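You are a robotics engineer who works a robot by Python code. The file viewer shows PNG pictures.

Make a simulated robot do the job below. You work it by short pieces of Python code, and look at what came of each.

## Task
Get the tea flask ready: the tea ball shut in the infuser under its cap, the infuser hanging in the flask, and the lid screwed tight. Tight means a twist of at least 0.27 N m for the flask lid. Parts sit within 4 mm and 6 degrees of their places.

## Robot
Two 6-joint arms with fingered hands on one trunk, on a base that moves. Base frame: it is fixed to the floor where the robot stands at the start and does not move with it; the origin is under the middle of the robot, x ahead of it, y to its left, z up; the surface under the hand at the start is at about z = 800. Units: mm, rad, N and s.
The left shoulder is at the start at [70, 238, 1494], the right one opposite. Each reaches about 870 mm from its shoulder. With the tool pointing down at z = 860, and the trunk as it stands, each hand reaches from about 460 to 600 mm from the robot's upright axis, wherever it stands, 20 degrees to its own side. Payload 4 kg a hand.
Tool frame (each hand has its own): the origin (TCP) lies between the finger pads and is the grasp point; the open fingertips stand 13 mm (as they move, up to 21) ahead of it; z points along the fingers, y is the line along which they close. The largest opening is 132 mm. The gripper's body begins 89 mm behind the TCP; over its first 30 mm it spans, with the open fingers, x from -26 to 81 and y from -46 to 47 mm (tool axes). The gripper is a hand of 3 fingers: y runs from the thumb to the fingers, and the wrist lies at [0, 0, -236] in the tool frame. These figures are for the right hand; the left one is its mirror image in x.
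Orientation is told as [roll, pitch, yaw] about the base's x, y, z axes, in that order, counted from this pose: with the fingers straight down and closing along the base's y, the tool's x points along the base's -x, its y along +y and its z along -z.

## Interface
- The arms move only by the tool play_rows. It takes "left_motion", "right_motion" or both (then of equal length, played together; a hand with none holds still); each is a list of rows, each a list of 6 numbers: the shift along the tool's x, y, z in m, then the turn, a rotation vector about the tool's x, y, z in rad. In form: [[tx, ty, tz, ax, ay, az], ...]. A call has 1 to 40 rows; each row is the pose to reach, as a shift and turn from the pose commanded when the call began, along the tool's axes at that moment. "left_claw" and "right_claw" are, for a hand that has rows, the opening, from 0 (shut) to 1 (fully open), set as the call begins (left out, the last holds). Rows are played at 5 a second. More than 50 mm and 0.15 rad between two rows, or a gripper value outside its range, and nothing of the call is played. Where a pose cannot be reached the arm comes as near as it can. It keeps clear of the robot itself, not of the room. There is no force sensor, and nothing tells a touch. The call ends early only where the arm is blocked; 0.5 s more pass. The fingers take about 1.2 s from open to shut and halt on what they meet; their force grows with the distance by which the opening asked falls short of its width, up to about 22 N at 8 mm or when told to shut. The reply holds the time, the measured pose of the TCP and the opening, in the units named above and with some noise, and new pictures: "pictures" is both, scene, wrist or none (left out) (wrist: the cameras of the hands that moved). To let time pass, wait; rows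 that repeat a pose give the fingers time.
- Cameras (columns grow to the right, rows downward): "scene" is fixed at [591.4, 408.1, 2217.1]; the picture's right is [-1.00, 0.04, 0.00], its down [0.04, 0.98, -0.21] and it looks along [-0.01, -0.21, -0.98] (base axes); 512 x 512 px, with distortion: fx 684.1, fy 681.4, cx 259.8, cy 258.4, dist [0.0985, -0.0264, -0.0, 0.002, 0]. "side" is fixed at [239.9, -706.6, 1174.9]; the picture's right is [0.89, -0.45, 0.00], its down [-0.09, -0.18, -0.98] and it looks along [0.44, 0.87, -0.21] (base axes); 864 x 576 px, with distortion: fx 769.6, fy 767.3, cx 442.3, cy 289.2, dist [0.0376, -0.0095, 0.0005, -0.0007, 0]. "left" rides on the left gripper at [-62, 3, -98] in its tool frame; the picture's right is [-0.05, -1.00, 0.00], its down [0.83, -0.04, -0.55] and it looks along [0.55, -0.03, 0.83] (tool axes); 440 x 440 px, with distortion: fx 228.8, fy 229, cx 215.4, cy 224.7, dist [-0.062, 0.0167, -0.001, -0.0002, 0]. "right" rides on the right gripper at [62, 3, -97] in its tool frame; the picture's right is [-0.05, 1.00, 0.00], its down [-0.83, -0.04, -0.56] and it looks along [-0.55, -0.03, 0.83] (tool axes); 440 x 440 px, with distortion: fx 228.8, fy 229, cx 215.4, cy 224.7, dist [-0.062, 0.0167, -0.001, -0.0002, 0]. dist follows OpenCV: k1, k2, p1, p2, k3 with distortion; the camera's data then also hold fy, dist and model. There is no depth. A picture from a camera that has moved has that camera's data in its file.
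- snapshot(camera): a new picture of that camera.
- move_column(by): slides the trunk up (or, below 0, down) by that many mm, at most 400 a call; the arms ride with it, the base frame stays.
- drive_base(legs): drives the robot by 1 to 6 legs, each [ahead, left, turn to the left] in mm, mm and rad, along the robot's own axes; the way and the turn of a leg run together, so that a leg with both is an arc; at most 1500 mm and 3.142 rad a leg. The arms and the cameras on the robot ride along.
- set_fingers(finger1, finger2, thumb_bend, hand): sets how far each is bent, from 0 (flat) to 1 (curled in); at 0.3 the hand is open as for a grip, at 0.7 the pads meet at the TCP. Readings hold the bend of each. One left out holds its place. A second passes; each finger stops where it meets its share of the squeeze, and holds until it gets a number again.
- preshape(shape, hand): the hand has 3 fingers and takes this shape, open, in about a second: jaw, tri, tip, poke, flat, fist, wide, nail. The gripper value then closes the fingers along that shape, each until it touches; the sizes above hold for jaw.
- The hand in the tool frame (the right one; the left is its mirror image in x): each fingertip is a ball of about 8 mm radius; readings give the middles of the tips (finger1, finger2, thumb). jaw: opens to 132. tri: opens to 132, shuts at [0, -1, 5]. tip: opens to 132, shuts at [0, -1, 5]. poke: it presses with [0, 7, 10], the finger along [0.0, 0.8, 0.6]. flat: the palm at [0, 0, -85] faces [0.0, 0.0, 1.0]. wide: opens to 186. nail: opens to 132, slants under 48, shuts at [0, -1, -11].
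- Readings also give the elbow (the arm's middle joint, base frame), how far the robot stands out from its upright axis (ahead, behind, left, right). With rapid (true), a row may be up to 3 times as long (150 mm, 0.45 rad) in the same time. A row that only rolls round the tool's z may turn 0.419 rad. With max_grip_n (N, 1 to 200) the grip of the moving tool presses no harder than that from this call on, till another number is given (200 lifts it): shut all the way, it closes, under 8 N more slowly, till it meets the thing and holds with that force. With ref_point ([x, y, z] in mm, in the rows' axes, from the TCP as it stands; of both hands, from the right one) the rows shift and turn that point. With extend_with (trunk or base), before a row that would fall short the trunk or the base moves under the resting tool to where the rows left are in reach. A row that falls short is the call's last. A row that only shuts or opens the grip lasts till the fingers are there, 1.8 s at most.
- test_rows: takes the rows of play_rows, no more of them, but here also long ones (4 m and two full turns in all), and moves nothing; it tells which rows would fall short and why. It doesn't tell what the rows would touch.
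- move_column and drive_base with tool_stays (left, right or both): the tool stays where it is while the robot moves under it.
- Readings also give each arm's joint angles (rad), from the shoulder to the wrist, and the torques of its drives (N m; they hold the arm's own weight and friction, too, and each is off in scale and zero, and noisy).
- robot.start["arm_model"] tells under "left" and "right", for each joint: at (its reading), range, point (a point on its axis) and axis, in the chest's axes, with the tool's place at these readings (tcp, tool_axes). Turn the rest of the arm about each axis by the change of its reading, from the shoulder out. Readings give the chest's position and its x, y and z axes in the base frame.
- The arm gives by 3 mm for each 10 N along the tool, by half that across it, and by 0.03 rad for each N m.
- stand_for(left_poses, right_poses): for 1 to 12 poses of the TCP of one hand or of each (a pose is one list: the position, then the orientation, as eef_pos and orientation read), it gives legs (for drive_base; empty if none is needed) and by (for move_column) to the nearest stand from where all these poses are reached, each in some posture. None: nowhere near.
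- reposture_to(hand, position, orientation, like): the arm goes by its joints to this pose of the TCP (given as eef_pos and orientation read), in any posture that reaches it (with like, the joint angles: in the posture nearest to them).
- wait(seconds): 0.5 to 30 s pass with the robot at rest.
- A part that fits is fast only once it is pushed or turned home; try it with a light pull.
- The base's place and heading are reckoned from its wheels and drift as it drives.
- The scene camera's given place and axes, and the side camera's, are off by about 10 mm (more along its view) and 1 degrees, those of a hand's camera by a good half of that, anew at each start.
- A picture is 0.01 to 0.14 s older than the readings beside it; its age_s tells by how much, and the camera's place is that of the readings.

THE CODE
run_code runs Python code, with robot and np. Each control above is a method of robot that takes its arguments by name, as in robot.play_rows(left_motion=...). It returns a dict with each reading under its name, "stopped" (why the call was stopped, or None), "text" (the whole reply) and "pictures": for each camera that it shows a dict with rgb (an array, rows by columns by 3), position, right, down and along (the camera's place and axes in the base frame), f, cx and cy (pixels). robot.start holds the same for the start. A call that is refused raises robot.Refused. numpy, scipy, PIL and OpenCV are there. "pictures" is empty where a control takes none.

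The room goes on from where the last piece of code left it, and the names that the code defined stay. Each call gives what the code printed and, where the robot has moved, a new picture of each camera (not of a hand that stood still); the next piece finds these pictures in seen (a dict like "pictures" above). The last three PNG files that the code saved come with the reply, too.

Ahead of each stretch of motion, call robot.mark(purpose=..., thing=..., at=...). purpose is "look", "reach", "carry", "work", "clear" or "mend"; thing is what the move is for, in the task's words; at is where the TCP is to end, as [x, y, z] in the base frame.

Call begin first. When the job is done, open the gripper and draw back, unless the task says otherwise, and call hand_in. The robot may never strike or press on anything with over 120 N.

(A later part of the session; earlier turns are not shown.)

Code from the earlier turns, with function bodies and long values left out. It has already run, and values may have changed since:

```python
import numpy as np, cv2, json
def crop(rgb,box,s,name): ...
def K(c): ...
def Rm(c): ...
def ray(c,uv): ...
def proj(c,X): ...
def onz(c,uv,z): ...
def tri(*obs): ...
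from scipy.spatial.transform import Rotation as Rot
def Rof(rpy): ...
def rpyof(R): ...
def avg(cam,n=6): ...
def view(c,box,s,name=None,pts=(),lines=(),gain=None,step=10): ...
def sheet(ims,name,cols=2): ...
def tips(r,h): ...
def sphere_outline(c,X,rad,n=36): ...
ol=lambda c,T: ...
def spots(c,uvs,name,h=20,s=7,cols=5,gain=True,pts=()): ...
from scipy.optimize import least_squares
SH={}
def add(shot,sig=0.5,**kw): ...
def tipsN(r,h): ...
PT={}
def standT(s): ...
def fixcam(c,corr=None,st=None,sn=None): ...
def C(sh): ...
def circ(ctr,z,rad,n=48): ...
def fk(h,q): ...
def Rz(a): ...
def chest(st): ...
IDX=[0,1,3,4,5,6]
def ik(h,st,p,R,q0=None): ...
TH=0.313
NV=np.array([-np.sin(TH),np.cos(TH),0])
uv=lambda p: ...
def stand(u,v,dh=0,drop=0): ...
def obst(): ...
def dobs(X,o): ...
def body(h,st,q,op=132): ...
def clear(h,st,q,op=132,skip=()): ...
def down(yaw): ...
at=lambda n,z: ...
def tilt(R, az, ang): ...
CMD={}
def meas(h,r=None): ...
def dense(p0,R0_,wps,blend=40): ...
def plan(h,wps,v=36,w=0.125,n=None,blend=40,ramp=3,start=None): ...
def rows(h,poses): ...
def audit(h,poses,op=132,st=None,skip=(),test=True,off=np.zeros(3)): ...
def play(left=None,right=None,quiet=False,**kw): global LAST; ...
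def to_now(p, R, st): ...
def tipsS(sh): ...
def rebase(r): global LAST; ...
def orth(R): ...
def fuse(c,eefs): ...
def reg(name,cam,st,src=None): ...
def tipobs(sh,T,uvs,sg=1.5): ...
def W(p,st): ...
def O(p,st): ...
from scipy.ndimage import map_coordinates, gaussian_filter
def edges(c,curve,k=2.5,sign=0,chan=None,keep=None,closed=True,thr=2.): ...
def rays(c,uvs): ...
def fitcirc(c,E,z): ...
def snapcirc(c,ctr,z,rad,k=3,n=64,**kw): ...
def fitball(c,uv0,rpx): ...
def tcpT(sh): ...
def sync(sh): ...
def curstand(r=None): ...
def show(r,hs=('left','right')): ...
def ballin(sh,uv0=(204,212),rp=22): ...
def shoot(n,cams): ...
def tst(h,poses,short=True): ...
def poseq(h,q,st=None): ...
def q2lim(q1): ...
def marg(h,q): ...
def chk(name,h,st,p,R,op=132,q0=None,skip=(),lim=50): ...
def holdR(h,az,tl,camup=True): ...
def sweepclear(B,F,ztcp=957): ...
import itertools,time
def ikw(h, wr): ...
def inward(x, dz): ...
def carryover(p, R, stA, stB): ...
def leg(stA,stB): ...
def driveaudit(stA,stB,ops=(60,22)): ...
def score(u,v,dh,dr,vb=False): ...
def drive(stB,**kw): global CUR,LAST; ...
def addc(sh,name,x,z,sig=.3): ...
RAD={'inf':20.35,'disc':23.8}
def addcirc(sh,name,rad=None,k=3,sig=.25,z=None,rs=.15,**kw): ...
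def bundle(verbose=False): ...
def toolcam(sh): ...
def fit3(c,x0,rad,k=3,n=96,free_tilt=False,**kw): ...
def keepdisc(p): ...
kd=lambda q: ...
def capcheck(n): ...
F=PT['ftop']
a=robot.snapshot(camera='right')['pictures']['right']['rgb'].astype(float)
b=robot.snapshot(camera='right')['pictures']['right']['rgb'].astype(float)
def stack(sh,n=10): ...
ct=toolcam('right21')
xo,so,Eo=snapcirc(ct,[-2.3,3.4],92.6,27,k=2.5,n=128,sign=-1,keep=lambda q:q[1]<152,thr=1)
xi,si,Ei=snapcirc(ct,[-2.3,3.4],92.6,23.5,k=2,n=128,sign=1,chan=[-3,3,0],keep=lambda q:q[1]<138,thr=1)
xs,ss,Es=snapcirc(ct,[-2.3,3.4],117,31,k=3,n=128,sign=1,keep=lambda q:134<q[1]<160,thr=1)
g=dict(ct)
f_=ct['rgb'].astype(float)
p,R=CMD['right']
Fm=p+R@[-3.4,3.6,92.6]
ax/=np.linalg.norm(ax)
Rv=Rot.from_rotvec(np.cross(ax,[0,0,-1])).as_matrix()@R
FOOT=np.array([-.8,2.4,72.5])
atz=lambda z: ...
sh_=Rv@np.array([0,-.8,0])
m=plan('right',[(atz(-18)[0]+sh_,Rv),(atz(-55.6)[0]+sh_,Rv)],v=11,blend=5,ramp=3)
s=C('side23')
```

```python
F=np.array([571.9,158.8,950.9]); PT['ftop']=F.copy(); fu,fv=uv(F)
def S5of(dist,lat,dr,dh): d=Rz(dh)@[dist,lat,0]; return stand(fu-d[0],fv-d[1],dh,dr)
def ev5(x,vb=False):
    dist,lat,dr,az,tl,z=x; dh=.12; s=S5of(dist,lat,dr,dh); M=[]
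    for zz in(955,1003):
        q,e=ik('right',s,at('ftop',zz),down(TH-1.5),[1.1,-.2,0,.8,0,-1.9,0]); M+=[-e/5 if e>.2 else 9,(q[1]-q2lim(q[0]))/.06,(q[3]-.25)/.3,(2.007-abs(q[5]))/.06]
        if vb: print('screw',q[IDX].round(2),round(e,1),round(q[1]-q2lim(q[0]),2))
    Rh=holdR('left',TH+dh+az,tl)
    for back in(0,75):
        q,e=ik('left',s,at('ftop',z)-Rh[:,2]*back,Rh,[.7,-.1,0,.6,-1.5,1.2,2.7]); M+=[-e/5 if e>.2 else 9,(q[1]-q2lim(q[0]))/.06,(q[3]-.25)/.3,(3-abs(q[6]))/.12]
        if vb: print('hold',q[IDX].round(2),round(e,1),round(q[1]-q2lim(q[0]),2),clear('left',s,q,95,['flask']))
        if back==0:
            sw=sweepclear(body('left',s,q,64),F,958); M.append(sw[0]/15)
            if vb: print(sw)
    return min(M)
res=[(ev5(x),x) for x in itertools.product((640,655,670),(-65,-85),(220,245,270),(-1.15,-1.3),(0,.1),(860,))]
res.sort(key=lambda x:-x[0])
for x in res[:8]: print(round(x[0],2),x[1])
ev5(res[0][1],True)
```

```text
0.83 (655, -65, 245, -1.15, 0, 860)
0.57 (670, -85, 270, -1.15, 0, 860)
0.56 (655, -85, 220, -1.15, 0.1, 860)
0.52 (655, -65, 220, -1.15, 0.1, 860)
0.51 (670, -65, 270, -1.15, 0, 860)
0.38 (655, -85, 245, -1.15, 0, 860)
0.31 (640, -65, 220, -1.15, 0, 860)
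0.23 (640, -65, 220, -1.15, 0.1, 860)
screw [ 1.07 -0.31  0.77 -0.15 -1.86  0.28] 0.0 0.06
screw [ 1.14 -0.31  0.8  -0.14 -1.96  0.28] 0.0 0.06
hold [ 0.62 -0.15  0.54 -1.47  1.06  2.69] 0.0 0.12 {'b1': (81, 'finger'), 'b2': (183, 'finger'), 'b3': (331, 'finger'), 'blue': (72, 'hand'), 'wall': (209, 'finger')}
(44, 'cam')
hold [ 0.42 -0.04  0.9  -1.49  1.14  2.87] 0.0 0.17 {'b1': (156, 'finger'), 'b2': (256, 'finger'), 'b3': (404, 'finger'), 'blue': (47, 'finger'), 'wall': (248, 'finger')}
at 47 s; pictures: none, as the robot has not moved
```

```python
S5=S5of(655,-66,245,.12); print(uv(np.array(S5)))
_ob=obst
def obst():
    o=_ob(); o['flask']=(PT['ftop'],[(800,31),(930,31),(955,28),(956,8),(969,8)]); return o
p,R=CMD['right']; YLID=TH+.2
def lidpath(yl): return plan('right',[(p+[0,0,38],R),(at('lid',1000)+25*NV,down(yl-.6)),(at('lid',935),down(yl)),(at('lid',885),down(yl))],v=32,w=.14,blend=[25,70,20])
for yl in(TH-1.8,TH-.1,TH+.2,TH+.45):
    print('yaw',yl-TH); m=lidpath(yl) if yl>TH-1 else plan('right',[(p+[0,0,38],R),(at('lid',1000),down(yl)),(at('lid',885),down(yl))]); audit('right',m[3:]+[(at('lid',828),down(yl))],86,test=False)
```

```text
[-65.18014824 -37.89773052]
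yaw -1.8
right 10 rows; ik err 0.0 qmin [ 0.11  0.48  0.78  0.4  -1.92 -0.05] qmax [ 0.57  0.89  1.87  0.93 -1.42  0.6 ] {'b1': (71, 'finger', 6), 'b2': (34, 'box', 9), 'flask': (18, 'finger', 0), 'wall': (39, 'finger', 5)}
yaw -0.1
right 17 rows; ik err 0.0 qmin [ 0.01  0.48  0.78  0.4  -1.95 -1.75] qmax [ 0.57  0.97  1.99  1.   -1.42  0.53] {'b1': (51, 'cam', 16), 'b2': (17, 'finger', 14), 'flask': (20, 'finger', 1), 'wall': (60, 'finger', 8)}
yaw 0.2
right 19 rows; ik err 0.0 qmin [-0.02  0.48  0.78  0.4  -1.95 -2.05] qmax [ 0.57  0.99  2.01  1.02 -1.42  0.55] {'b1': (38, 'cam', 18), 'b2': (29, 'finger', 15), 'flask': (22, 'finger', 1), 'wall': (60, 'box', 12)}
yaw 0.45
right 21 rows; ik err 0.0 qmin [-0.03  0.48  0.78  0.4  -1.95 -2.3 ] qmax [ 0.57  1.01  2.02  1.03 -1.42  0.56] {'b1': (34, 'cam', 20), 'b2': (34, 'cam', 20), 'flask': (22, 'finger', 2), 'wall': (61, 'box', 13)}
at 47 s; pictures: none, as the robot has not moved
```

```python
YLID=TH+.45; m=lidpath(YLID); print(tst('right',m))
robot.mark(purpose='clear',thing='infuser',at=(p+[0,0,38]).tolist())
r=play(right=[CMD['right']],right_claw=0.2); shoot(24,('right','side'))
robot.mark(purpose='reach',thing='flask lid',at=at('lid',828).tolist())
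r=play(right=m,right_claw=0.63); shoot(25,('right','side','scene'))
c=C('right25'); s=C('side25'); L=PT['lid']
sheet([view(c,(145,100,275,230),6,gain=True,lines=[proj(c,circ(L,L[2],31))]),view(s,(325,280,410,370),8,gain=True,lines=[proj(s,circ(F,F[2]+2.5,27.2,24))])],'a.png')
```

```text
every row is in reach
t 48.6 stopped None base [64.1, 401.1, 0.372] chest [68.1, 399.3, 1364.5]
right [567.7 158.2 967.8] [0.024, 0.0, -1.586] dev [ 0.6 -1.1  0. ] [-0.003  0.     0.001] w 29.9 
   tips [[12.4, 19.9, 5.3], [-11.4, 23.2, 5.5], [-0.2, -22.2, 4.3]] bend [0.63, 0.61, 0.61] 
   q [-0.173, 1.023, 0.0, 2.051, 0.988, -1.637, 0.798] tau [5.21, 9.08, -0.52, 2.57, 0.13, -0.25, -0.05]
t 53.9 stopped None base [64.1, 401.1, 0.372] chest [67.3, 399.0, 1363.3]
right [745.6 130.8 886.7] [0.001, 0.002, 0.766] dev [ 0.1 -0.7  1.7] [-0.001  0.002  0.002] w 82.9 
   tips [[12.3, 49.2, 5.8], [-12.0, 50.3, 5.8], [-0.2, -50.6, 4.1]] bend [0.45, 0.45, 0.45] 
   q [0.513, 0.548, 0.0, 1.021, 0.471, -1.6, -2.236] tau [13.21, 6.93, -0.47, 4.92, -0.04, -0.06, -0.13]
at 54 s; pictures: scene, right, side, a.png
```

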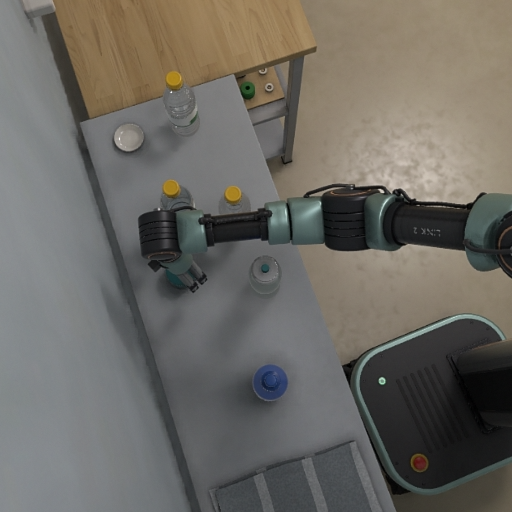

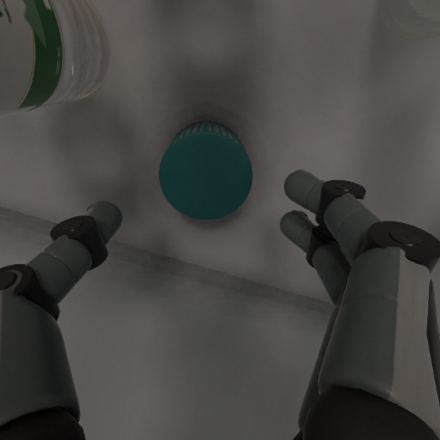

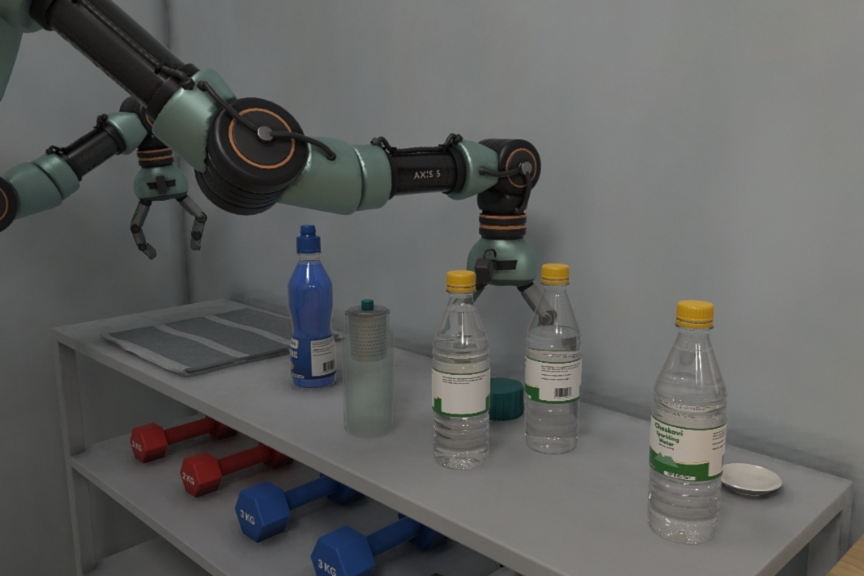

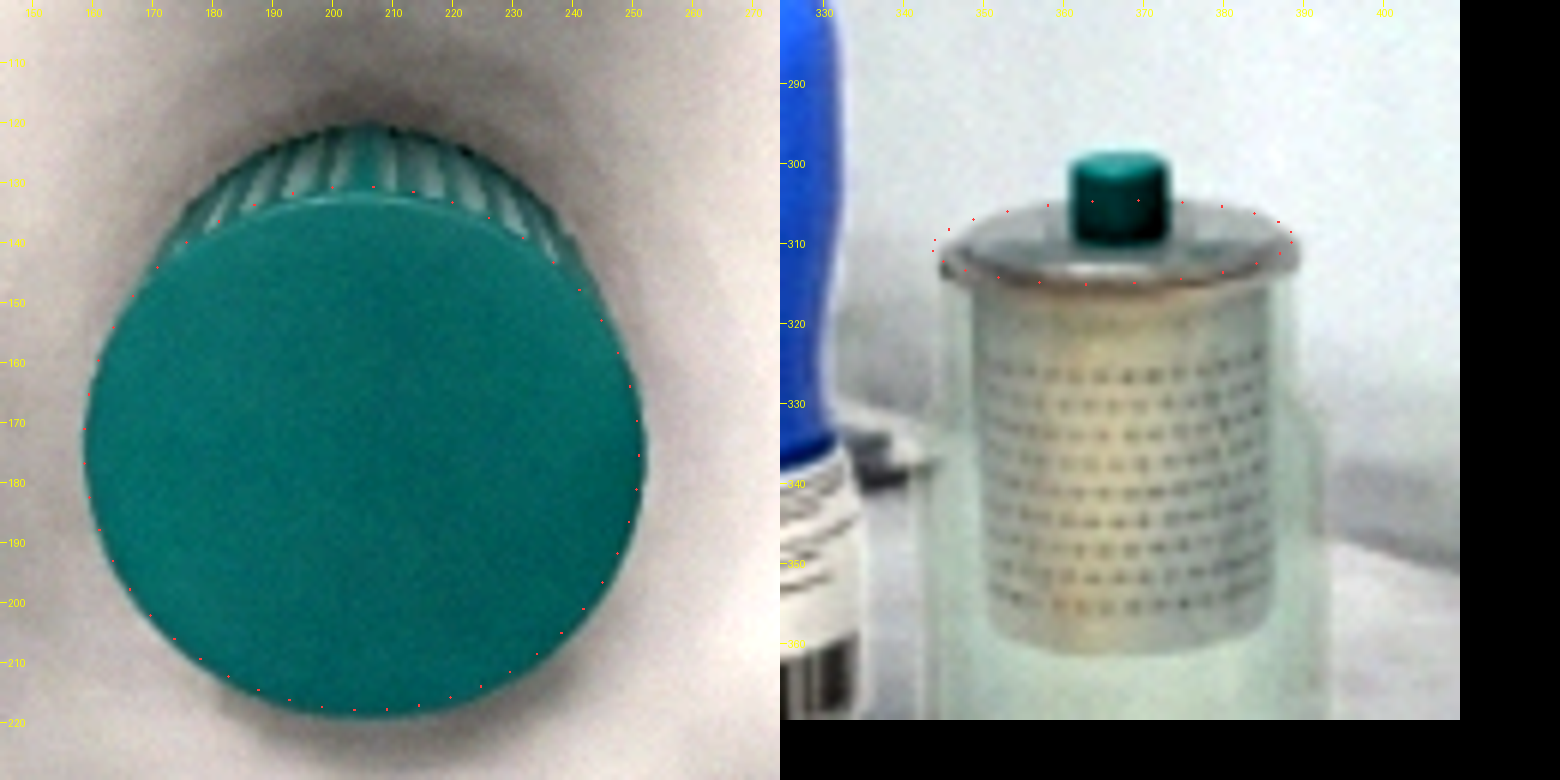

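```python
RAD['lid']=31.2; G=[-1,.5,.5]
for sh in('right25','right21'): E=addcirc(sh,'lid',k=2.5,n=64,keep=(lambda q:q[1]>143) if sh=='right25' else (lambda q:q[0]>352 or q[1]>160),rs=.25,sig=.35)
stack('scene25'); s=C('scene25'); addc('right21','ftop',Fm,F[2],.5)
add('side25',knob2=(366.9,300.2,.4))
view(s,(243,250,287,294),18,'a.png',gain=True,pts=[proj(s,at('ftop',966))],lines=[proj(s,circ(F,952,27.2,24))])
xk,sk,Ek=snapcirc(s,F,966,7.3,k=2,n=24,chan=[1,0,0],sign=1); print('knob',xk,sk); addc('scene25','knob2',xk,966,.3)
bundle(True); print(PT['knob2'],PT['ftop']); sync('right25')
Rl=down(rpyof(CMD['right'][1])[2]); pl=PT['lid']-Rl@[0,.3,-9.5]
m=plan('right',[(pl+[0,0,28],Rl),(pl,Rl)],v=16,blend=15,ramp=3); audit('right',m,86)
robot.mark(purpose='reach',thing='flask lid',at=pl.tolist())
r=play(right=m); shoot(26,('right',))
ct=toolcam('right26'); view(ct,(110,140,300,300),5,'b.png',gain=True,lines=[proj(ct,circ([0,.3],-9.5,RAD['lid']))])
```

```text
right25 lid [745.84 132.19  31.53] 0.12 46
right21 lid [743.49 130.69  31.42] 0.34 39
knob [572.45246945 157.28090308   8.13384969] 0.31292783389365536
scene0 {} 
side0 {'lid': [-0.4, -0.7], 'inf': [0.2, -0.5], 'towel': [-0.5, -1.1]} 
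left0 {'towel': [0.7, -0.5], 'blue': [-0.0, 0.6]} [ 0.   0.   0.  -0.5  0.1  0.2]
right0 {'b1': [-0.3, 0.7], 'cbr': [-0.4, -0.5]} [-0.3  0.  -0.3  0.3 -0.1 -0.1]
left1 {'lid': [-0.2, 0.5]} [-0.2 -0.1 -0.   0.2  0.  -0.1]
left2 {'lid': [0.7, 0.3], 'b1': [0.7, 0.2], 'towel': [-0.6, -0.4]} [0.2 0.3 0.6 0.1 0.5 0.1]
right2 {} [-0.4 -0.1  0.1  0.1 -0.5  0.2]
left3 {} [-0.2 -0.1  0.   0.1 -0.1  0. ]
right3 {} [-0.1 -0.2  0.   0.2 -0.1  0. ]
left10 {} [ 0.1  0.2 -0.3 -0.1 -0.  -0.1]
right10 {} [-0.5 -0.6  0.   0.5 -0.2  0.3]
right11 {} [ 0.5  0.3 -0.4 -0.5  0.2 -0.4]
right12 {} [ 0.2  0.2 -0.1 -0.4  0.3 -0.4]
right13 {} [-0.1 -0.2  0.1  0.3 -0.2 -0. ]
right21 {} [ 0.3 -0.5  0.3  0.2  0.3  0.2]
right25 {} [-0.2  0.1 -0.  -0.2 -0.3 -0.1]
side25 {} 
scene25 {} 
cost 33.15858911311844 161 {'inf': np.float64(20.358296529802548), 'disc': np.float64(23.897687989445608), 'lid': np.float64(31.56158014195651)}
scene [ -0.9  -3.5 -18.9   4.2  -1.4  -5.6] [2.1 2.4 1.5 3.  2.7 1.5]
side [-2.9  4.8  5.8 -6.5  0.3 13.1] [1.9 1.9 1.7 1.8 1.8 1.6]
left [ 1.8 -7.5 -9.4  0.2 -1.1 -1.7] [1.8 1.7 1.7 0.5 0.5 0.6]
right [-3.7 16.3 10.4  5.2  1.8  1.6] [2.1 2.7 2.2 0.5 0.5 0.5]
stand 1 [ 1.8  3.5 -1.6]
stand 2 [-0.7  3.4 -1.2]
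stand 3 [-0.6  3.5  1.2]
cbr [ 970.4 -212.6  800.8] [1.8 1.5 1.4]
disc [566.4 465.6 807.1] [0.7 0.7 1.1]
ftop [571.9 159.2 951. ] [0.5 0.7 0.7]
inf [703.6 369.3 858.6] [0.7 0.7 0.8]
knob [566.4 465.6 817.8] [0.7 0.7 1.2]
lid [745.1 131.8 838.1] [0.7 0.9 0.9]
[572.37849467 157.31290186 965.70735626] [571.89265117 159.16903873 951.00555119]
sync right [745.2 130.3 886.1] [0.002 0.001 0.766] moved [-0.2 -1.2  1.1]
right 7 rows; ik err 0.0 qmin [ 0.53  0.48  0.78  0.4  -1.59 -2.3 ] qmax [ 0.57  0.53  1.    0.45 -1.42 -2.24] {'b1': (34, 'cam', 4), 'b2': (34, 'cam', 4), 'wall': (63, 'wrist', 0)}
   every row is in reach
t 55.6 stopped None base [64.1, 401.1, 0.372] chest [67.4, 399.2, 1363.3]
right [745.2 134.2 828.1] [0.003, 0.002, 0.766] dev [-0.   2.6 -0.5] [0.001 0.004 0.001] w 82.9 
   tips [[12.3, 49.2, 5.8], [-12.0, 50.3, 5.8], [-0.2, -50.6, 4.1]] bend [0.45, 0.45, 0.45] 
   q [0.555, 0.489, 0.0, 0.801, 0.415, -1.426, -2.297] tau [13.44, 7.48, -0.47, 4.56, 0.11, -0.05, -0.14]
at 56 s; pictures: scene, right, side, a.png, b.png
```

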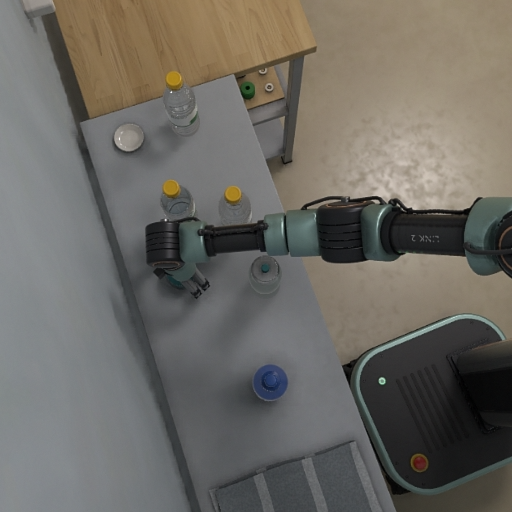

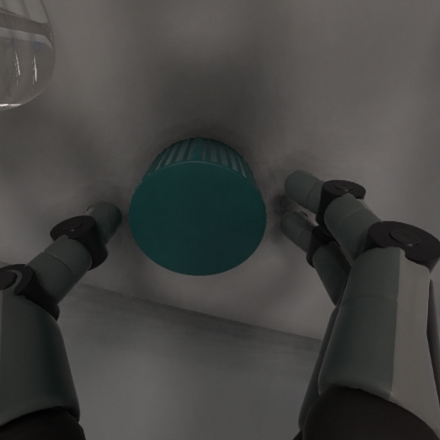

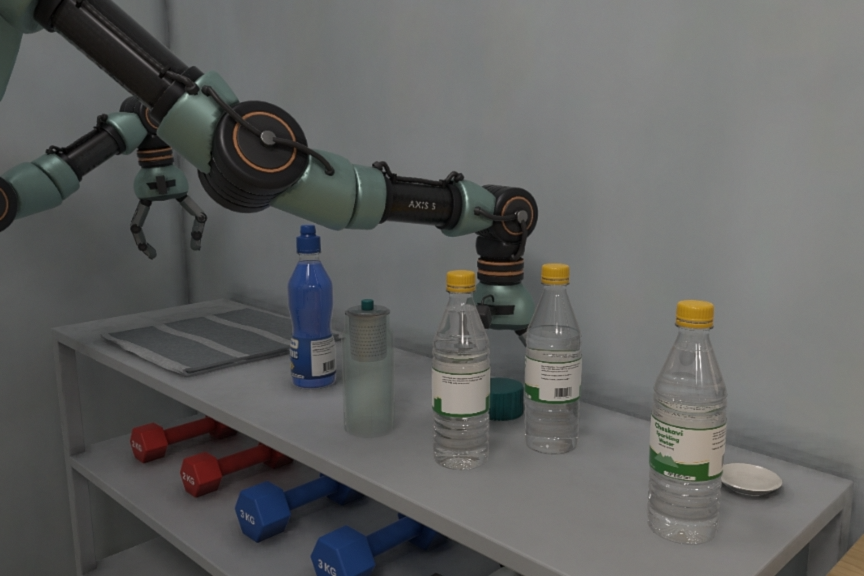

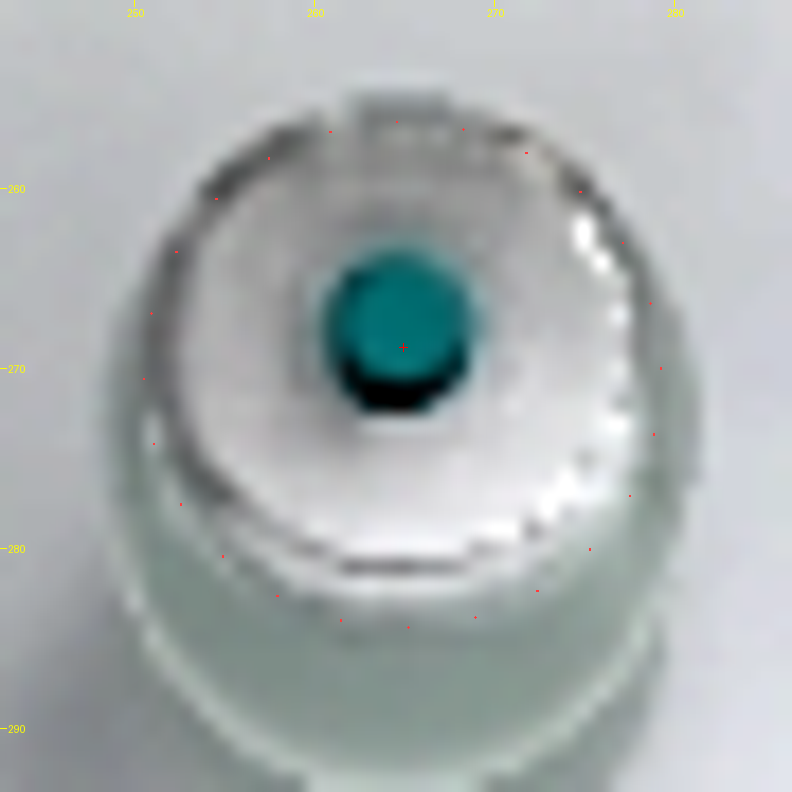

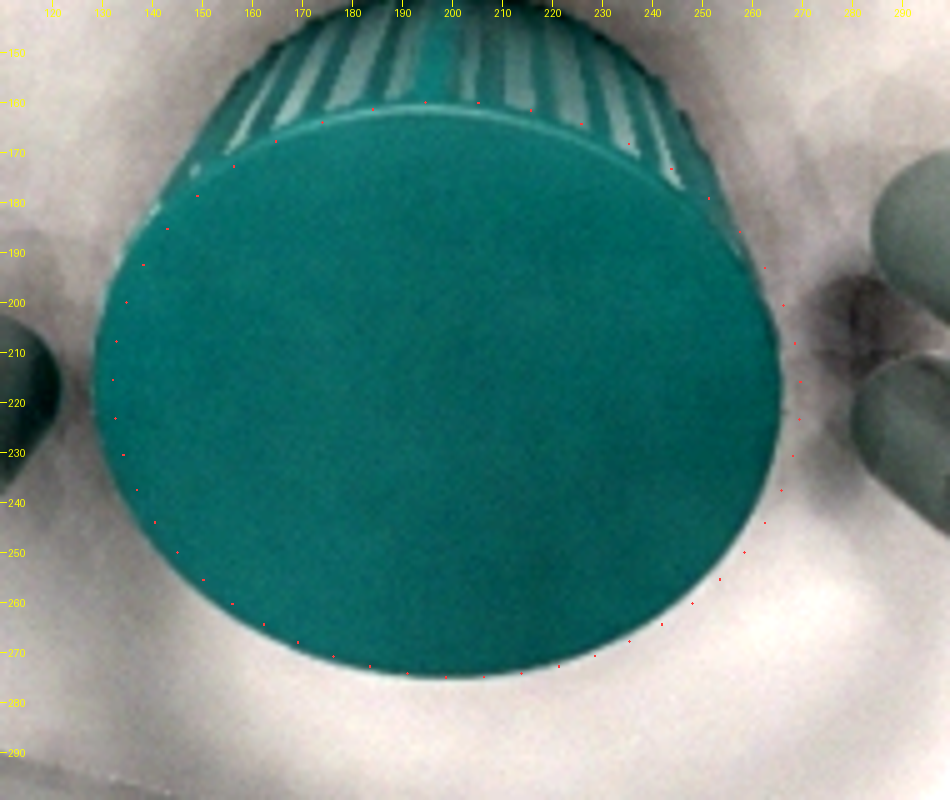

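```python
p,R=CMD['right']
robot.mark(purpose='reach',thing='flask lid',at=p.tolist())
r=play(right=[(p+R@[0,-1.2,0],R)],right_claw=0.0,max_grip_n=200); shoot(27,('right',))
def lidin(sh,x0=(0,0,-9.5)):
    ct=toolcam(sh); x,s_,E=fit3(ct,x0,RAD['lid'],k=4,chan=[2,-.5,-.5],sign=1,keep=lambda q:q[1]>232,thr=2); E2=edges(ct,proj(ct,circ(x,x[2],RAD['lid'],96)),2.5,keep=lambda q:q[1]<170); print('lid in tool',x.round(2),round(s_,2),len(E)); return ct,x,E
ct,x,E=lidin('right27'); view(ct,(100,125,300,295),5,'a.png',gain=True,lines=[proj(ct,circ(x,x[2],RAD['lid'])),proj(ct,circ(x,x[2]+37,RAD['lid']))])
cs=curstand()
for name,z,Rr in(('level',1008,down(TH+1.3)),('tilted',1018,tilt(down(TH+1.3),TH+.7,.2))):
    q=np.array([-.1,1,0,2,1,-1.7,-2.4]); print(name)
    for t in np.linspace(0,1,9):
        s=tuple(np.array(cs)*(1-t)+np.array((*S5[:3],cs[3]))*t); q,e=ik('right',s,at('ftop',z),Rr,q); print('  ',round(t,2),round(e,1),q[IDX].round(2),round(q[1]-q2lim(q[0]),2))
```

```text
t 56.4 stopped None base [64.1, 401.1, 0.372] chest [67.4, 399.0, 1363.3]
right [744.7 130.5 826.7] [0.003, 0.002, 0.766] dev [-1.4 -0.2 -1.9] [0.001 0.004 0.001] w 73.7 
   tips [[11.8, 41.0, 5.8], [-12.2, 43.0, 5.3], [0.5, -46.2, 3.3]] bend [0.49, 0.49, 0.47] 
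   q [0.559, 0.489, 0.0, 0.791, 0.415, -1.421, -2.3] tau [13.57, 6.68, -0.52, 4.88, -0.06, -0.06, -0.12]
lid in tool [-0.64  0.01 -9.64  0.    0.  ] 0.06 46
level
   0.0 0.0 [-0.07  1.06  2.07  1.08 -1.74 -2.38] 1.24
   0.12 5.2 [ 0.11  0.7   2.04  0.81 -2.01 -2.47] 0.88
   0.25 25.2 [ 0.16  0.53  2.02  0.67 -2.01 -2.52] 0.71
   0.38 38.8 [ 0.24  0.3   1.94  0.42 -2.01 -2.62] 0.48
   0.5 37.5 [ 0.36 -0.02  1.79 -0.03 -2.01 -2.79] 0.16
   0.62 23.6 [ 0.5  -0.16  1.59 -0.18 -2.01 -2.79] 0.07
   0.75 3.1 [ 0.66 -0.22  1.35 -0.19 -2.01 -2.72] 0.05
   0.88 0.0 [ 0.8  -0.27  1.08 -0.19 -1.9  -2.63] 0.04
   1.0 0.0 [ 1.02 -0.3   0.67 -0.15 -1.71 -2.52] 0.06
tilted
   0.0 15.5 [-0.37  1.57  2.09  1.41 -1.11 -2.27] 1.75
   0.12 0.0 [-0.06  1.03  2.12  1.1  -1.59 -2.32] 1.21
   0.25 0.0 [ 0.14  0.61  2.08  0.78 -1.92 -2.44] 0.79
   0.38 7.1 [ 0.24  0.35  2.01  0.54 -2.01 -2.55] 0.53
   0.5 13.0 [ 0.32  0.12  1.91  0.29 -2.01 -2.66] 0.3
   0.62 5.6 [ 0.44 -0.07  1.76  0.05 -2.01 -2.72] 0.14
   0.75 0.0 [ 0.55 -0.18  1.57 -0.06 -1.96 -2.71] 0.06
   0.88 0.0 [ 0.66 -0.25  1.36 -0.12 -1.86 -2.66] 0.02
   1.0 0.0 [ 0.81 -0.3   1.08 -0.13 -1.73 -2.58] 0.01
at 57 s; pictures: scene, right, side, a.png
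```

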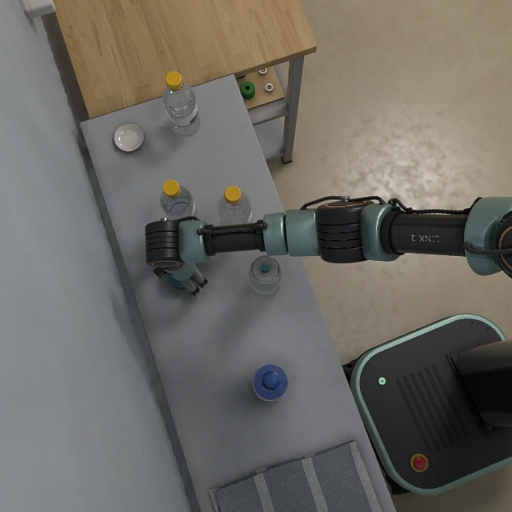

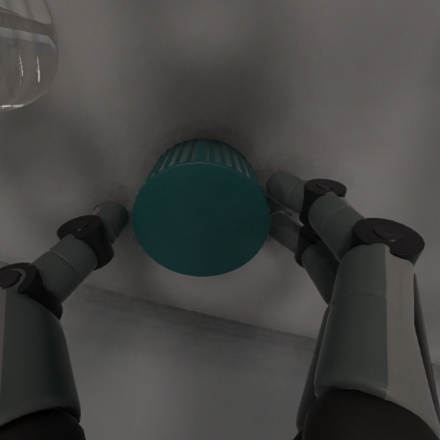

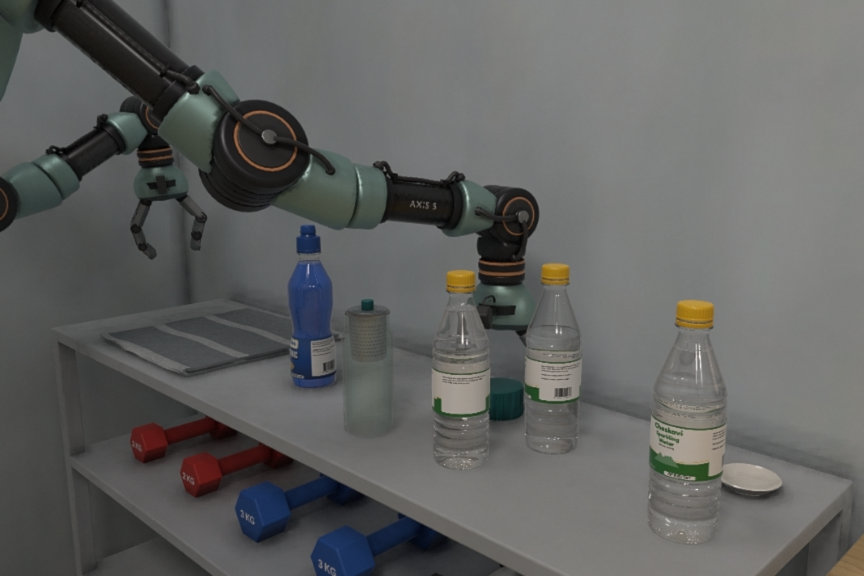

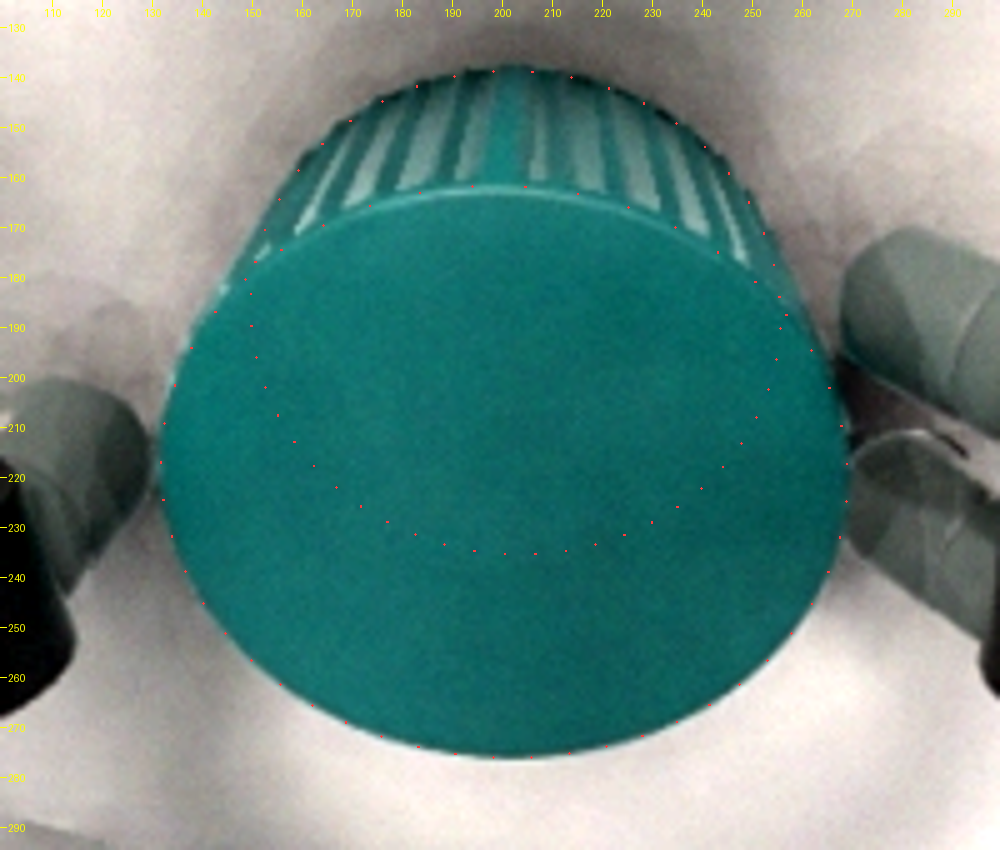

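```python
shoot(28,('right',)); ct,x,E=lidin('right28'); view(ct,(100,125,300,295),4,'a.png',gain=True,lines=[proj(ct,circ(x,x[2],RAD['lid']))])
cs=curstand(); cu,cv=uv(np.array(cs)); Sa=(*stand(cu-165,cv-20,cs[2]-TH)[:3],cs[3]); Sb=(*S5[:3],cs[3])
Rh_=down(TH+1.05); hov=carryover(at('ftop',1012),Rh_,Sa,cs); print('hover',uv(hov[0]))
p,R=CMD['right']
mR=plan('right',[(p+[0,0,150]+5*NV,R),hov],v=26,blend=70); audit('right',mR,64)
q=np.array([.5,.5,0,1.2,.5,-1.9,-2.6])
for t in np.linspace(0,1,9):
    s=tuple(np.array(Sa)*(1-t)+np.array(Sb)*t); q,e=ik('right',s,at('ftop',1012),Rh_,q); print('  ',round(t,2),round(e,1),q[IDX].round(2),round(q[1]-q2lim(q[0]),2))
for dr in(170,210,245):
    q,e=ik('right',(*S5[:3],dr),at('ftop',1012),Rh_,q); print(dr,round(e,1),q[IDX].round(2),round(q[1]-q2lim(q[0]),2))
RH=holdR('left',TH+.12-1.15,0); PH=at('ftop',868); pre=carryover(PH-200*RH[:,2],RH,S5,cs); print('left pre',uv(pre[0]),pre[0][2])
mL=plan('left',[pre],w=.14); audit('left',mL,100)
qL,e=ik('left',cs,*pre,[.4,.1,0,1.2,1.6,-1.1,-.4]); print(qL.round(2),e)
for A,B in((cs,Sa),(Sa,Sb),(Sb,S5)):
    worst={}
    for t in np.linspace(0,1,12):
        for k,v in clear('left',tuple(np.array(A)*(1-t)+np.array(B)*t),qL,100).items():
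            if k not in worst or v[0]<worst[k][0]: worst[k]=v
    print({k:v for k,v in worst.items() if v[0]<100})
```

```text
lid in tool [  4.54  -2.67 -14.3    0.     0.  ] 0.33 6
hover [758.11715444  -4.65823325]
right 13 rows; ik err 4.0 qmin [ 0.53  0.43  0.8   0.4  -2.01 -2.62] qmax [ 0.57  0.58  1.43  0.5  -1.44 -2.2 ] {'b1': (34, 'cam', 0), 'b2': (33, 'cam', 0), 'wall': (43, 'finger', 12)}
   every row is in reach
   0.0 4.0 [ 0.57  0.43  1.43  0.4  -2.01 -2.62] 0.68
   0.12 9.8 [ 0.58  0.32  1.45  0.31 -2.01 -2.59] 0.58
   0.25 12.2 [ 0.61  0.21  1.43  0.2  -2.01 -2.57] 0.46
   0.38 10.4 [ 0.65  0.09  1.38  0.08 -2.01 -2.56] 0.36
   0.5 4.0 [ 0.7  -0.01  1.31 -0.01 -2.01 -2.53] 0.26
   0.62 0.0 [ 0.75 -0.11  1.23 -0.08 -1.98 -2.48] 0.19
   0.75 0.0 [ 0.81 -0.18  1.1  -0.13 -1.92 -2.43] 0.12
   0.88 0.0 [ 0.9  -0.25  0.93 -0.16 -1.84 -2.36] 0.08
   1.0 0.0 [ 1.03 -0.3   0.68 -0.15 -1.72 -2.27] 0.06
170 0.0 [ 1.05 -0.3   0.75 -0.15 -1.83 -2.27] 0.06
210 0.0 [ 1.1  -0.31  0.79 -0.15 -1.91 -2.27] 0.06
245 0.0 [ 1.16 -0.31  0.8  -0.13 -1.97 -2.27] 0.06
left pre [749.37113574 511.90896552] 983.2999999999998
left 21 rows; ik err 0.0 qmin [-0.18 -0.14  1.17 -0.12 -1.96 -0.17] qmax [ 0.23  0.22  2.1   1.83 -0.77  2.61] {'wall': (50, 'finger', 20)}
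   every row is in reach
[ 0.23  0.2   0.    1.17  1.83 -1.23 -0.17] 1.4733746255956436e-12
{'wall': (50, 'finger')}
{'blue': (61, 'finger')}
{'blue': (65, 'finger')}
at 57 s; pictures: scene, right, side, a.png
```

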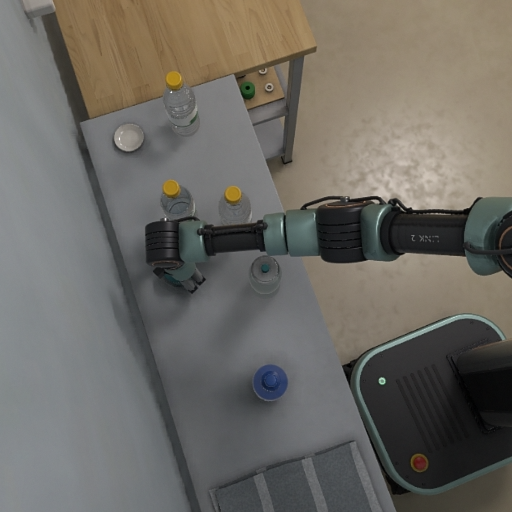

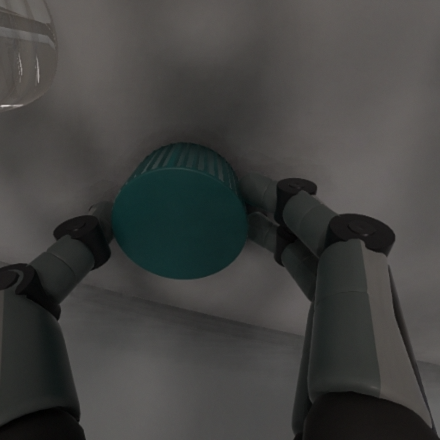

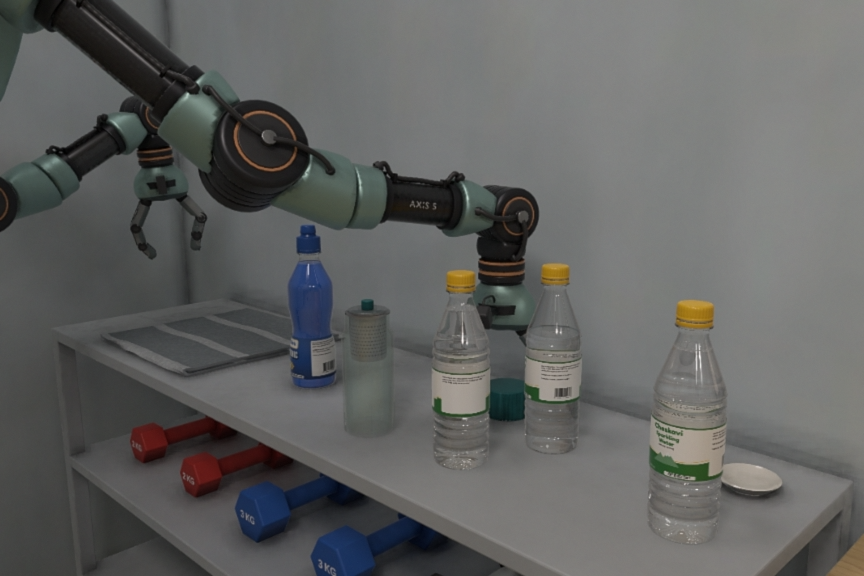

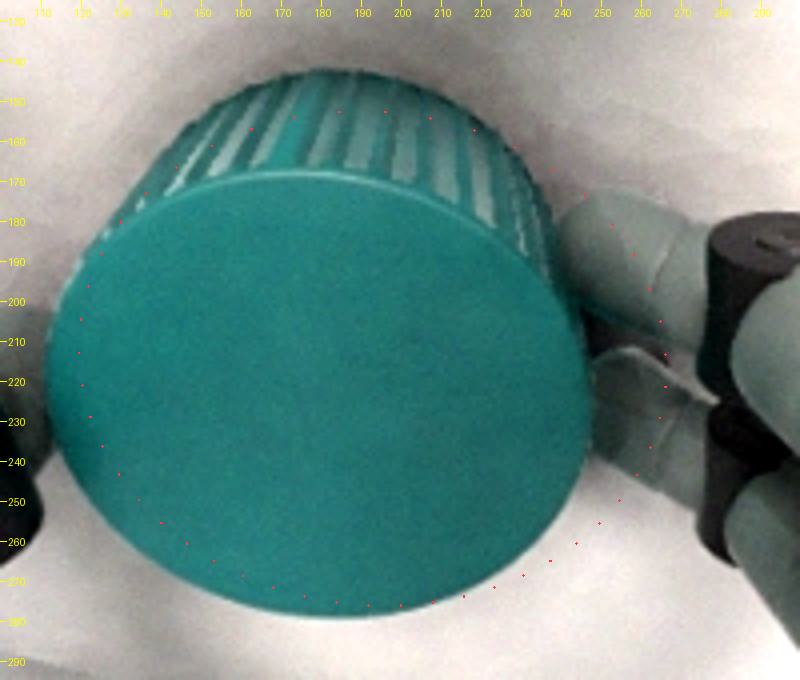

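```python
r=robot.wait(seconds=0.5); LAST=r; show(r,['right']); shoot(29,('right',))
def lidin(sh,x0,tilt0=(0,0),vb=True):
    """pose of the lid in the tool frame from its top circle and the near arc of its bottom circle"""
    ct=toolcam(sh); x=np.r_[x0,tilt0]; rad=RAD['lid']
    def cur(x,dz,n=96): return circ([0,0],dz,rad,n)@Rot.from_rotvec([x[3],x[4],0]).as_matrix().T+x[:3]
    for k in(9,3,1.5):
        ctr=proj(ct,x[:3]); T=proj(ct,cur(x,0)); B=proj(ct,cur(x,LH))
        E1=edges(ct,T,k,1,[2,-.5,-.5],lambda q:q[1]>ctr[1]+16); E2=edges(ct,T,min(k,3),0,None,lambda q:q[1]<T[:,1].min()+7); E3=edges(ct,B,min(k,4),1,[2,-.5,-.5],lambda q:q[1]<B[:,1].min()+12)
        def f(y):
            Rr=Rot.from_rotvec([y[3],y[4],0]).as_matrix(); nn=Rr[:,2]; out=[]
            for E,dz,dr in((E1,0,0),(E2,0,-.3),(E3,LH,.1)):
                if len(E)==0 or(k>5 and E is not E1): continue
                c0=y[:3]+nn*dz; d=rays(ct,E); t=((c0-ct['position'])@nn)/(d@nn); out.append(np.linalg.norm(ct['position']+d*t[:,None]-c0,axis=1)-rad-dr)
            return np.concatenate(out+[y[3:]*(3 if k<5 else 100)])
        s=least_squares(f,x,loss='soft_l1',f_scale=.15); x=s.x
    if vb: print('lid in tool',x[:3].round(2),'tilt',x[3:].round(3),'rms',np.std(s.fun).round(2),len(E1),len(E2),len(E3))
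    return x,view(ct,(95,125,300,295),4,gain=True,lines=[E1,E2,E3])
LH=37.3
x27,i1=lidin('right27',(-.6,0,-9.6)); x29,i2=lidin('right29',(-2.5,-9,-9.6)); sheet([i1,i2],'a.png')
```

```text
t 57.9 stopped None base [64.1, 401.1, 0.372] chest [67.4, 399.1, 1363.3]
right [744.8 130.8 826.6] [0.001, 0.0, 0.766] dev [-1.3  0.1 -2. ] [0.001 0.001 0.001] w 54.9 
   tips [[12.0, 24.2, 5.3], [-11.5, 25.6, 6.1], [-0.2, -50.7, 4.0]] bend [0.6, 0.6, 0.46] 
   q [0.559, 0.489, 0.0, 0.791, 0.415, -1.421, -2.3] tau [13.39, 7.06, -0.5, 4.89, 0.05, -0.12, -0.08]
lid in tool [-0.69 -0.37 -9.96] tilt [-0.015  0.014] rms 0.15 39 10 19
lid in tool [ -1.75 -12.45 -10.15] tilt [-0.005 -0.002] rms 0.11 38 12 20
at 58 s; pictures: scene, right, side, a.png
```

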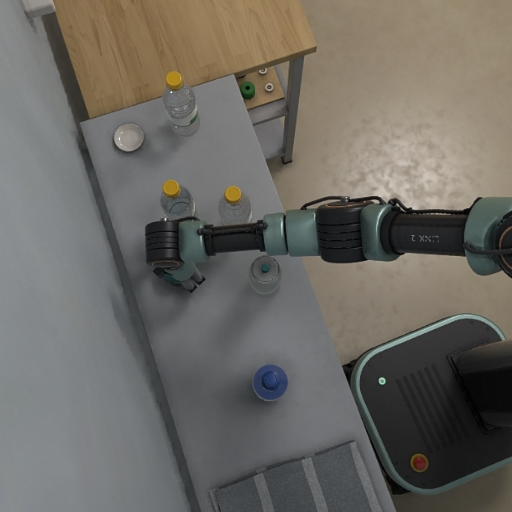

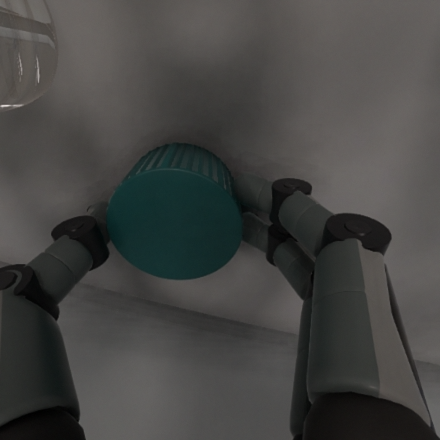

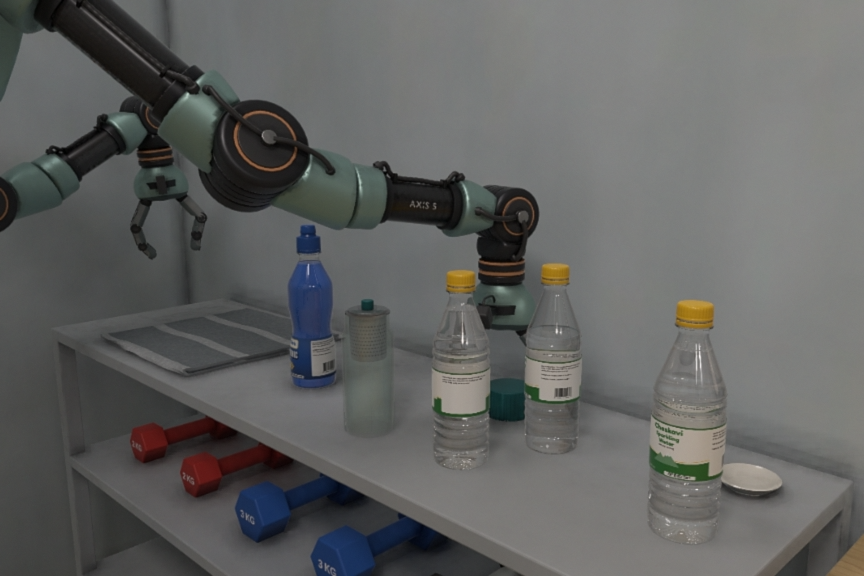

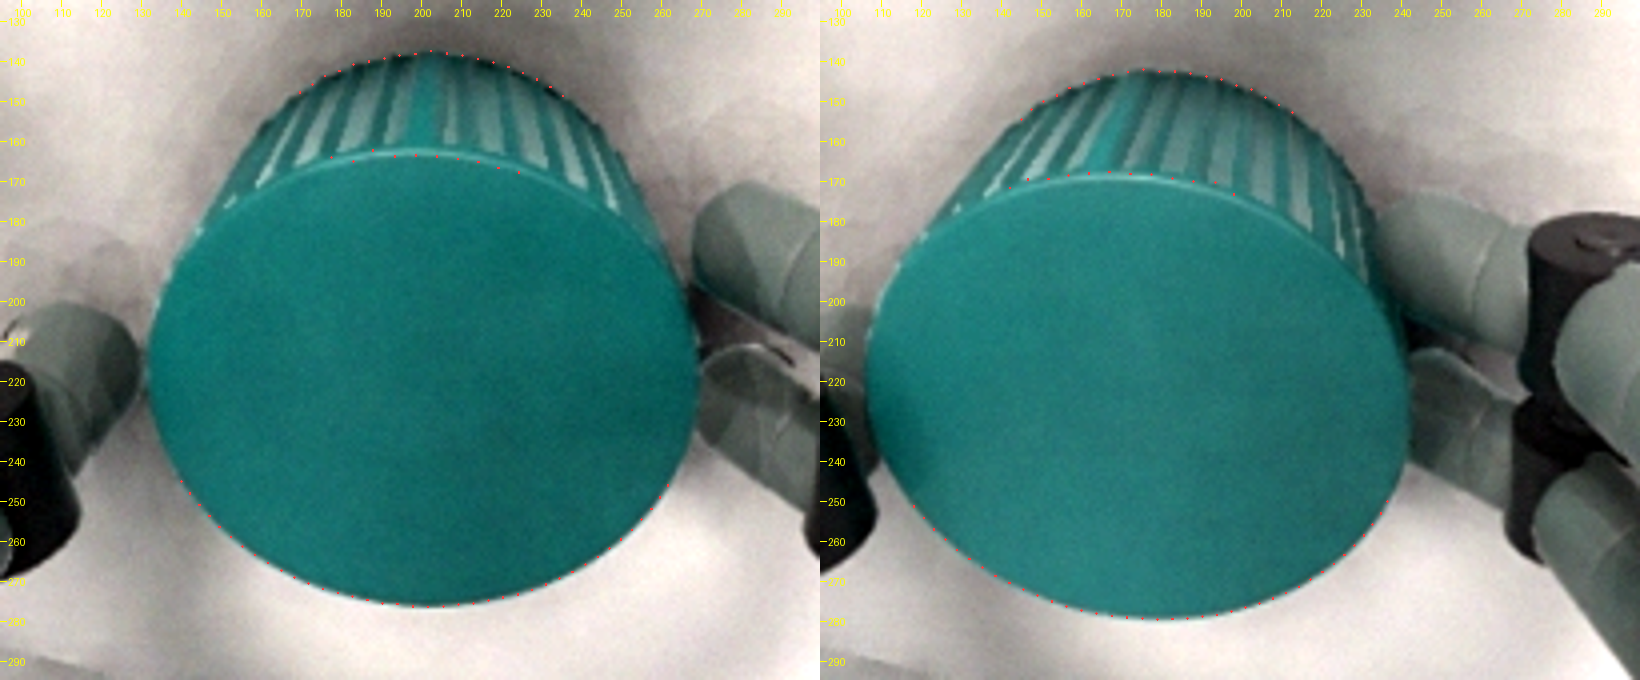

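```python
robot.mark(purpose='mend',thing='flask lid',at=CMD['right'][0].tolist())
r=play(right=[CMD['right']]*4,right_claw=0.41); shoot(30,('right',))
tp=np.array(LAST['right_fingertips']); y0=(tp[:2,1].mean()-37.3+tp[2,1]+39.3)/2
x30,im=lidin('right30',(-1,y0,-10)); im.save('a.png')
```

```text
t 59.2 stopped None base [64.1, 401.1, 0.372] chest [67.4, 399.1, 1363.3]
right [744.8 130.7 826.7] [0.001, 0.0, 0.766] dev [-1.3 -0.  -1.9] [0.001 0.001 0.001] w 55.9 
   tips [[12.1, 24.7, 5.0], [-11.5, 25.6, 6.1], [-0.2, -50.7, 4.0]] bend [0.6, 0.59, 0.46] 
   q [0.559, 0.489, 0.0, 0.791, 0.415, -1.421, -2.3] tau [13.24, 6.89, -0.55, 4.97, 0.08, -0.13, -0.09]
lid in tool [ -2.02 -12.25 -10.05] tilt [-0.008 -0.003] rms 0.09 38 10 20
at 59 s; pictures: scene, side, a.png
```

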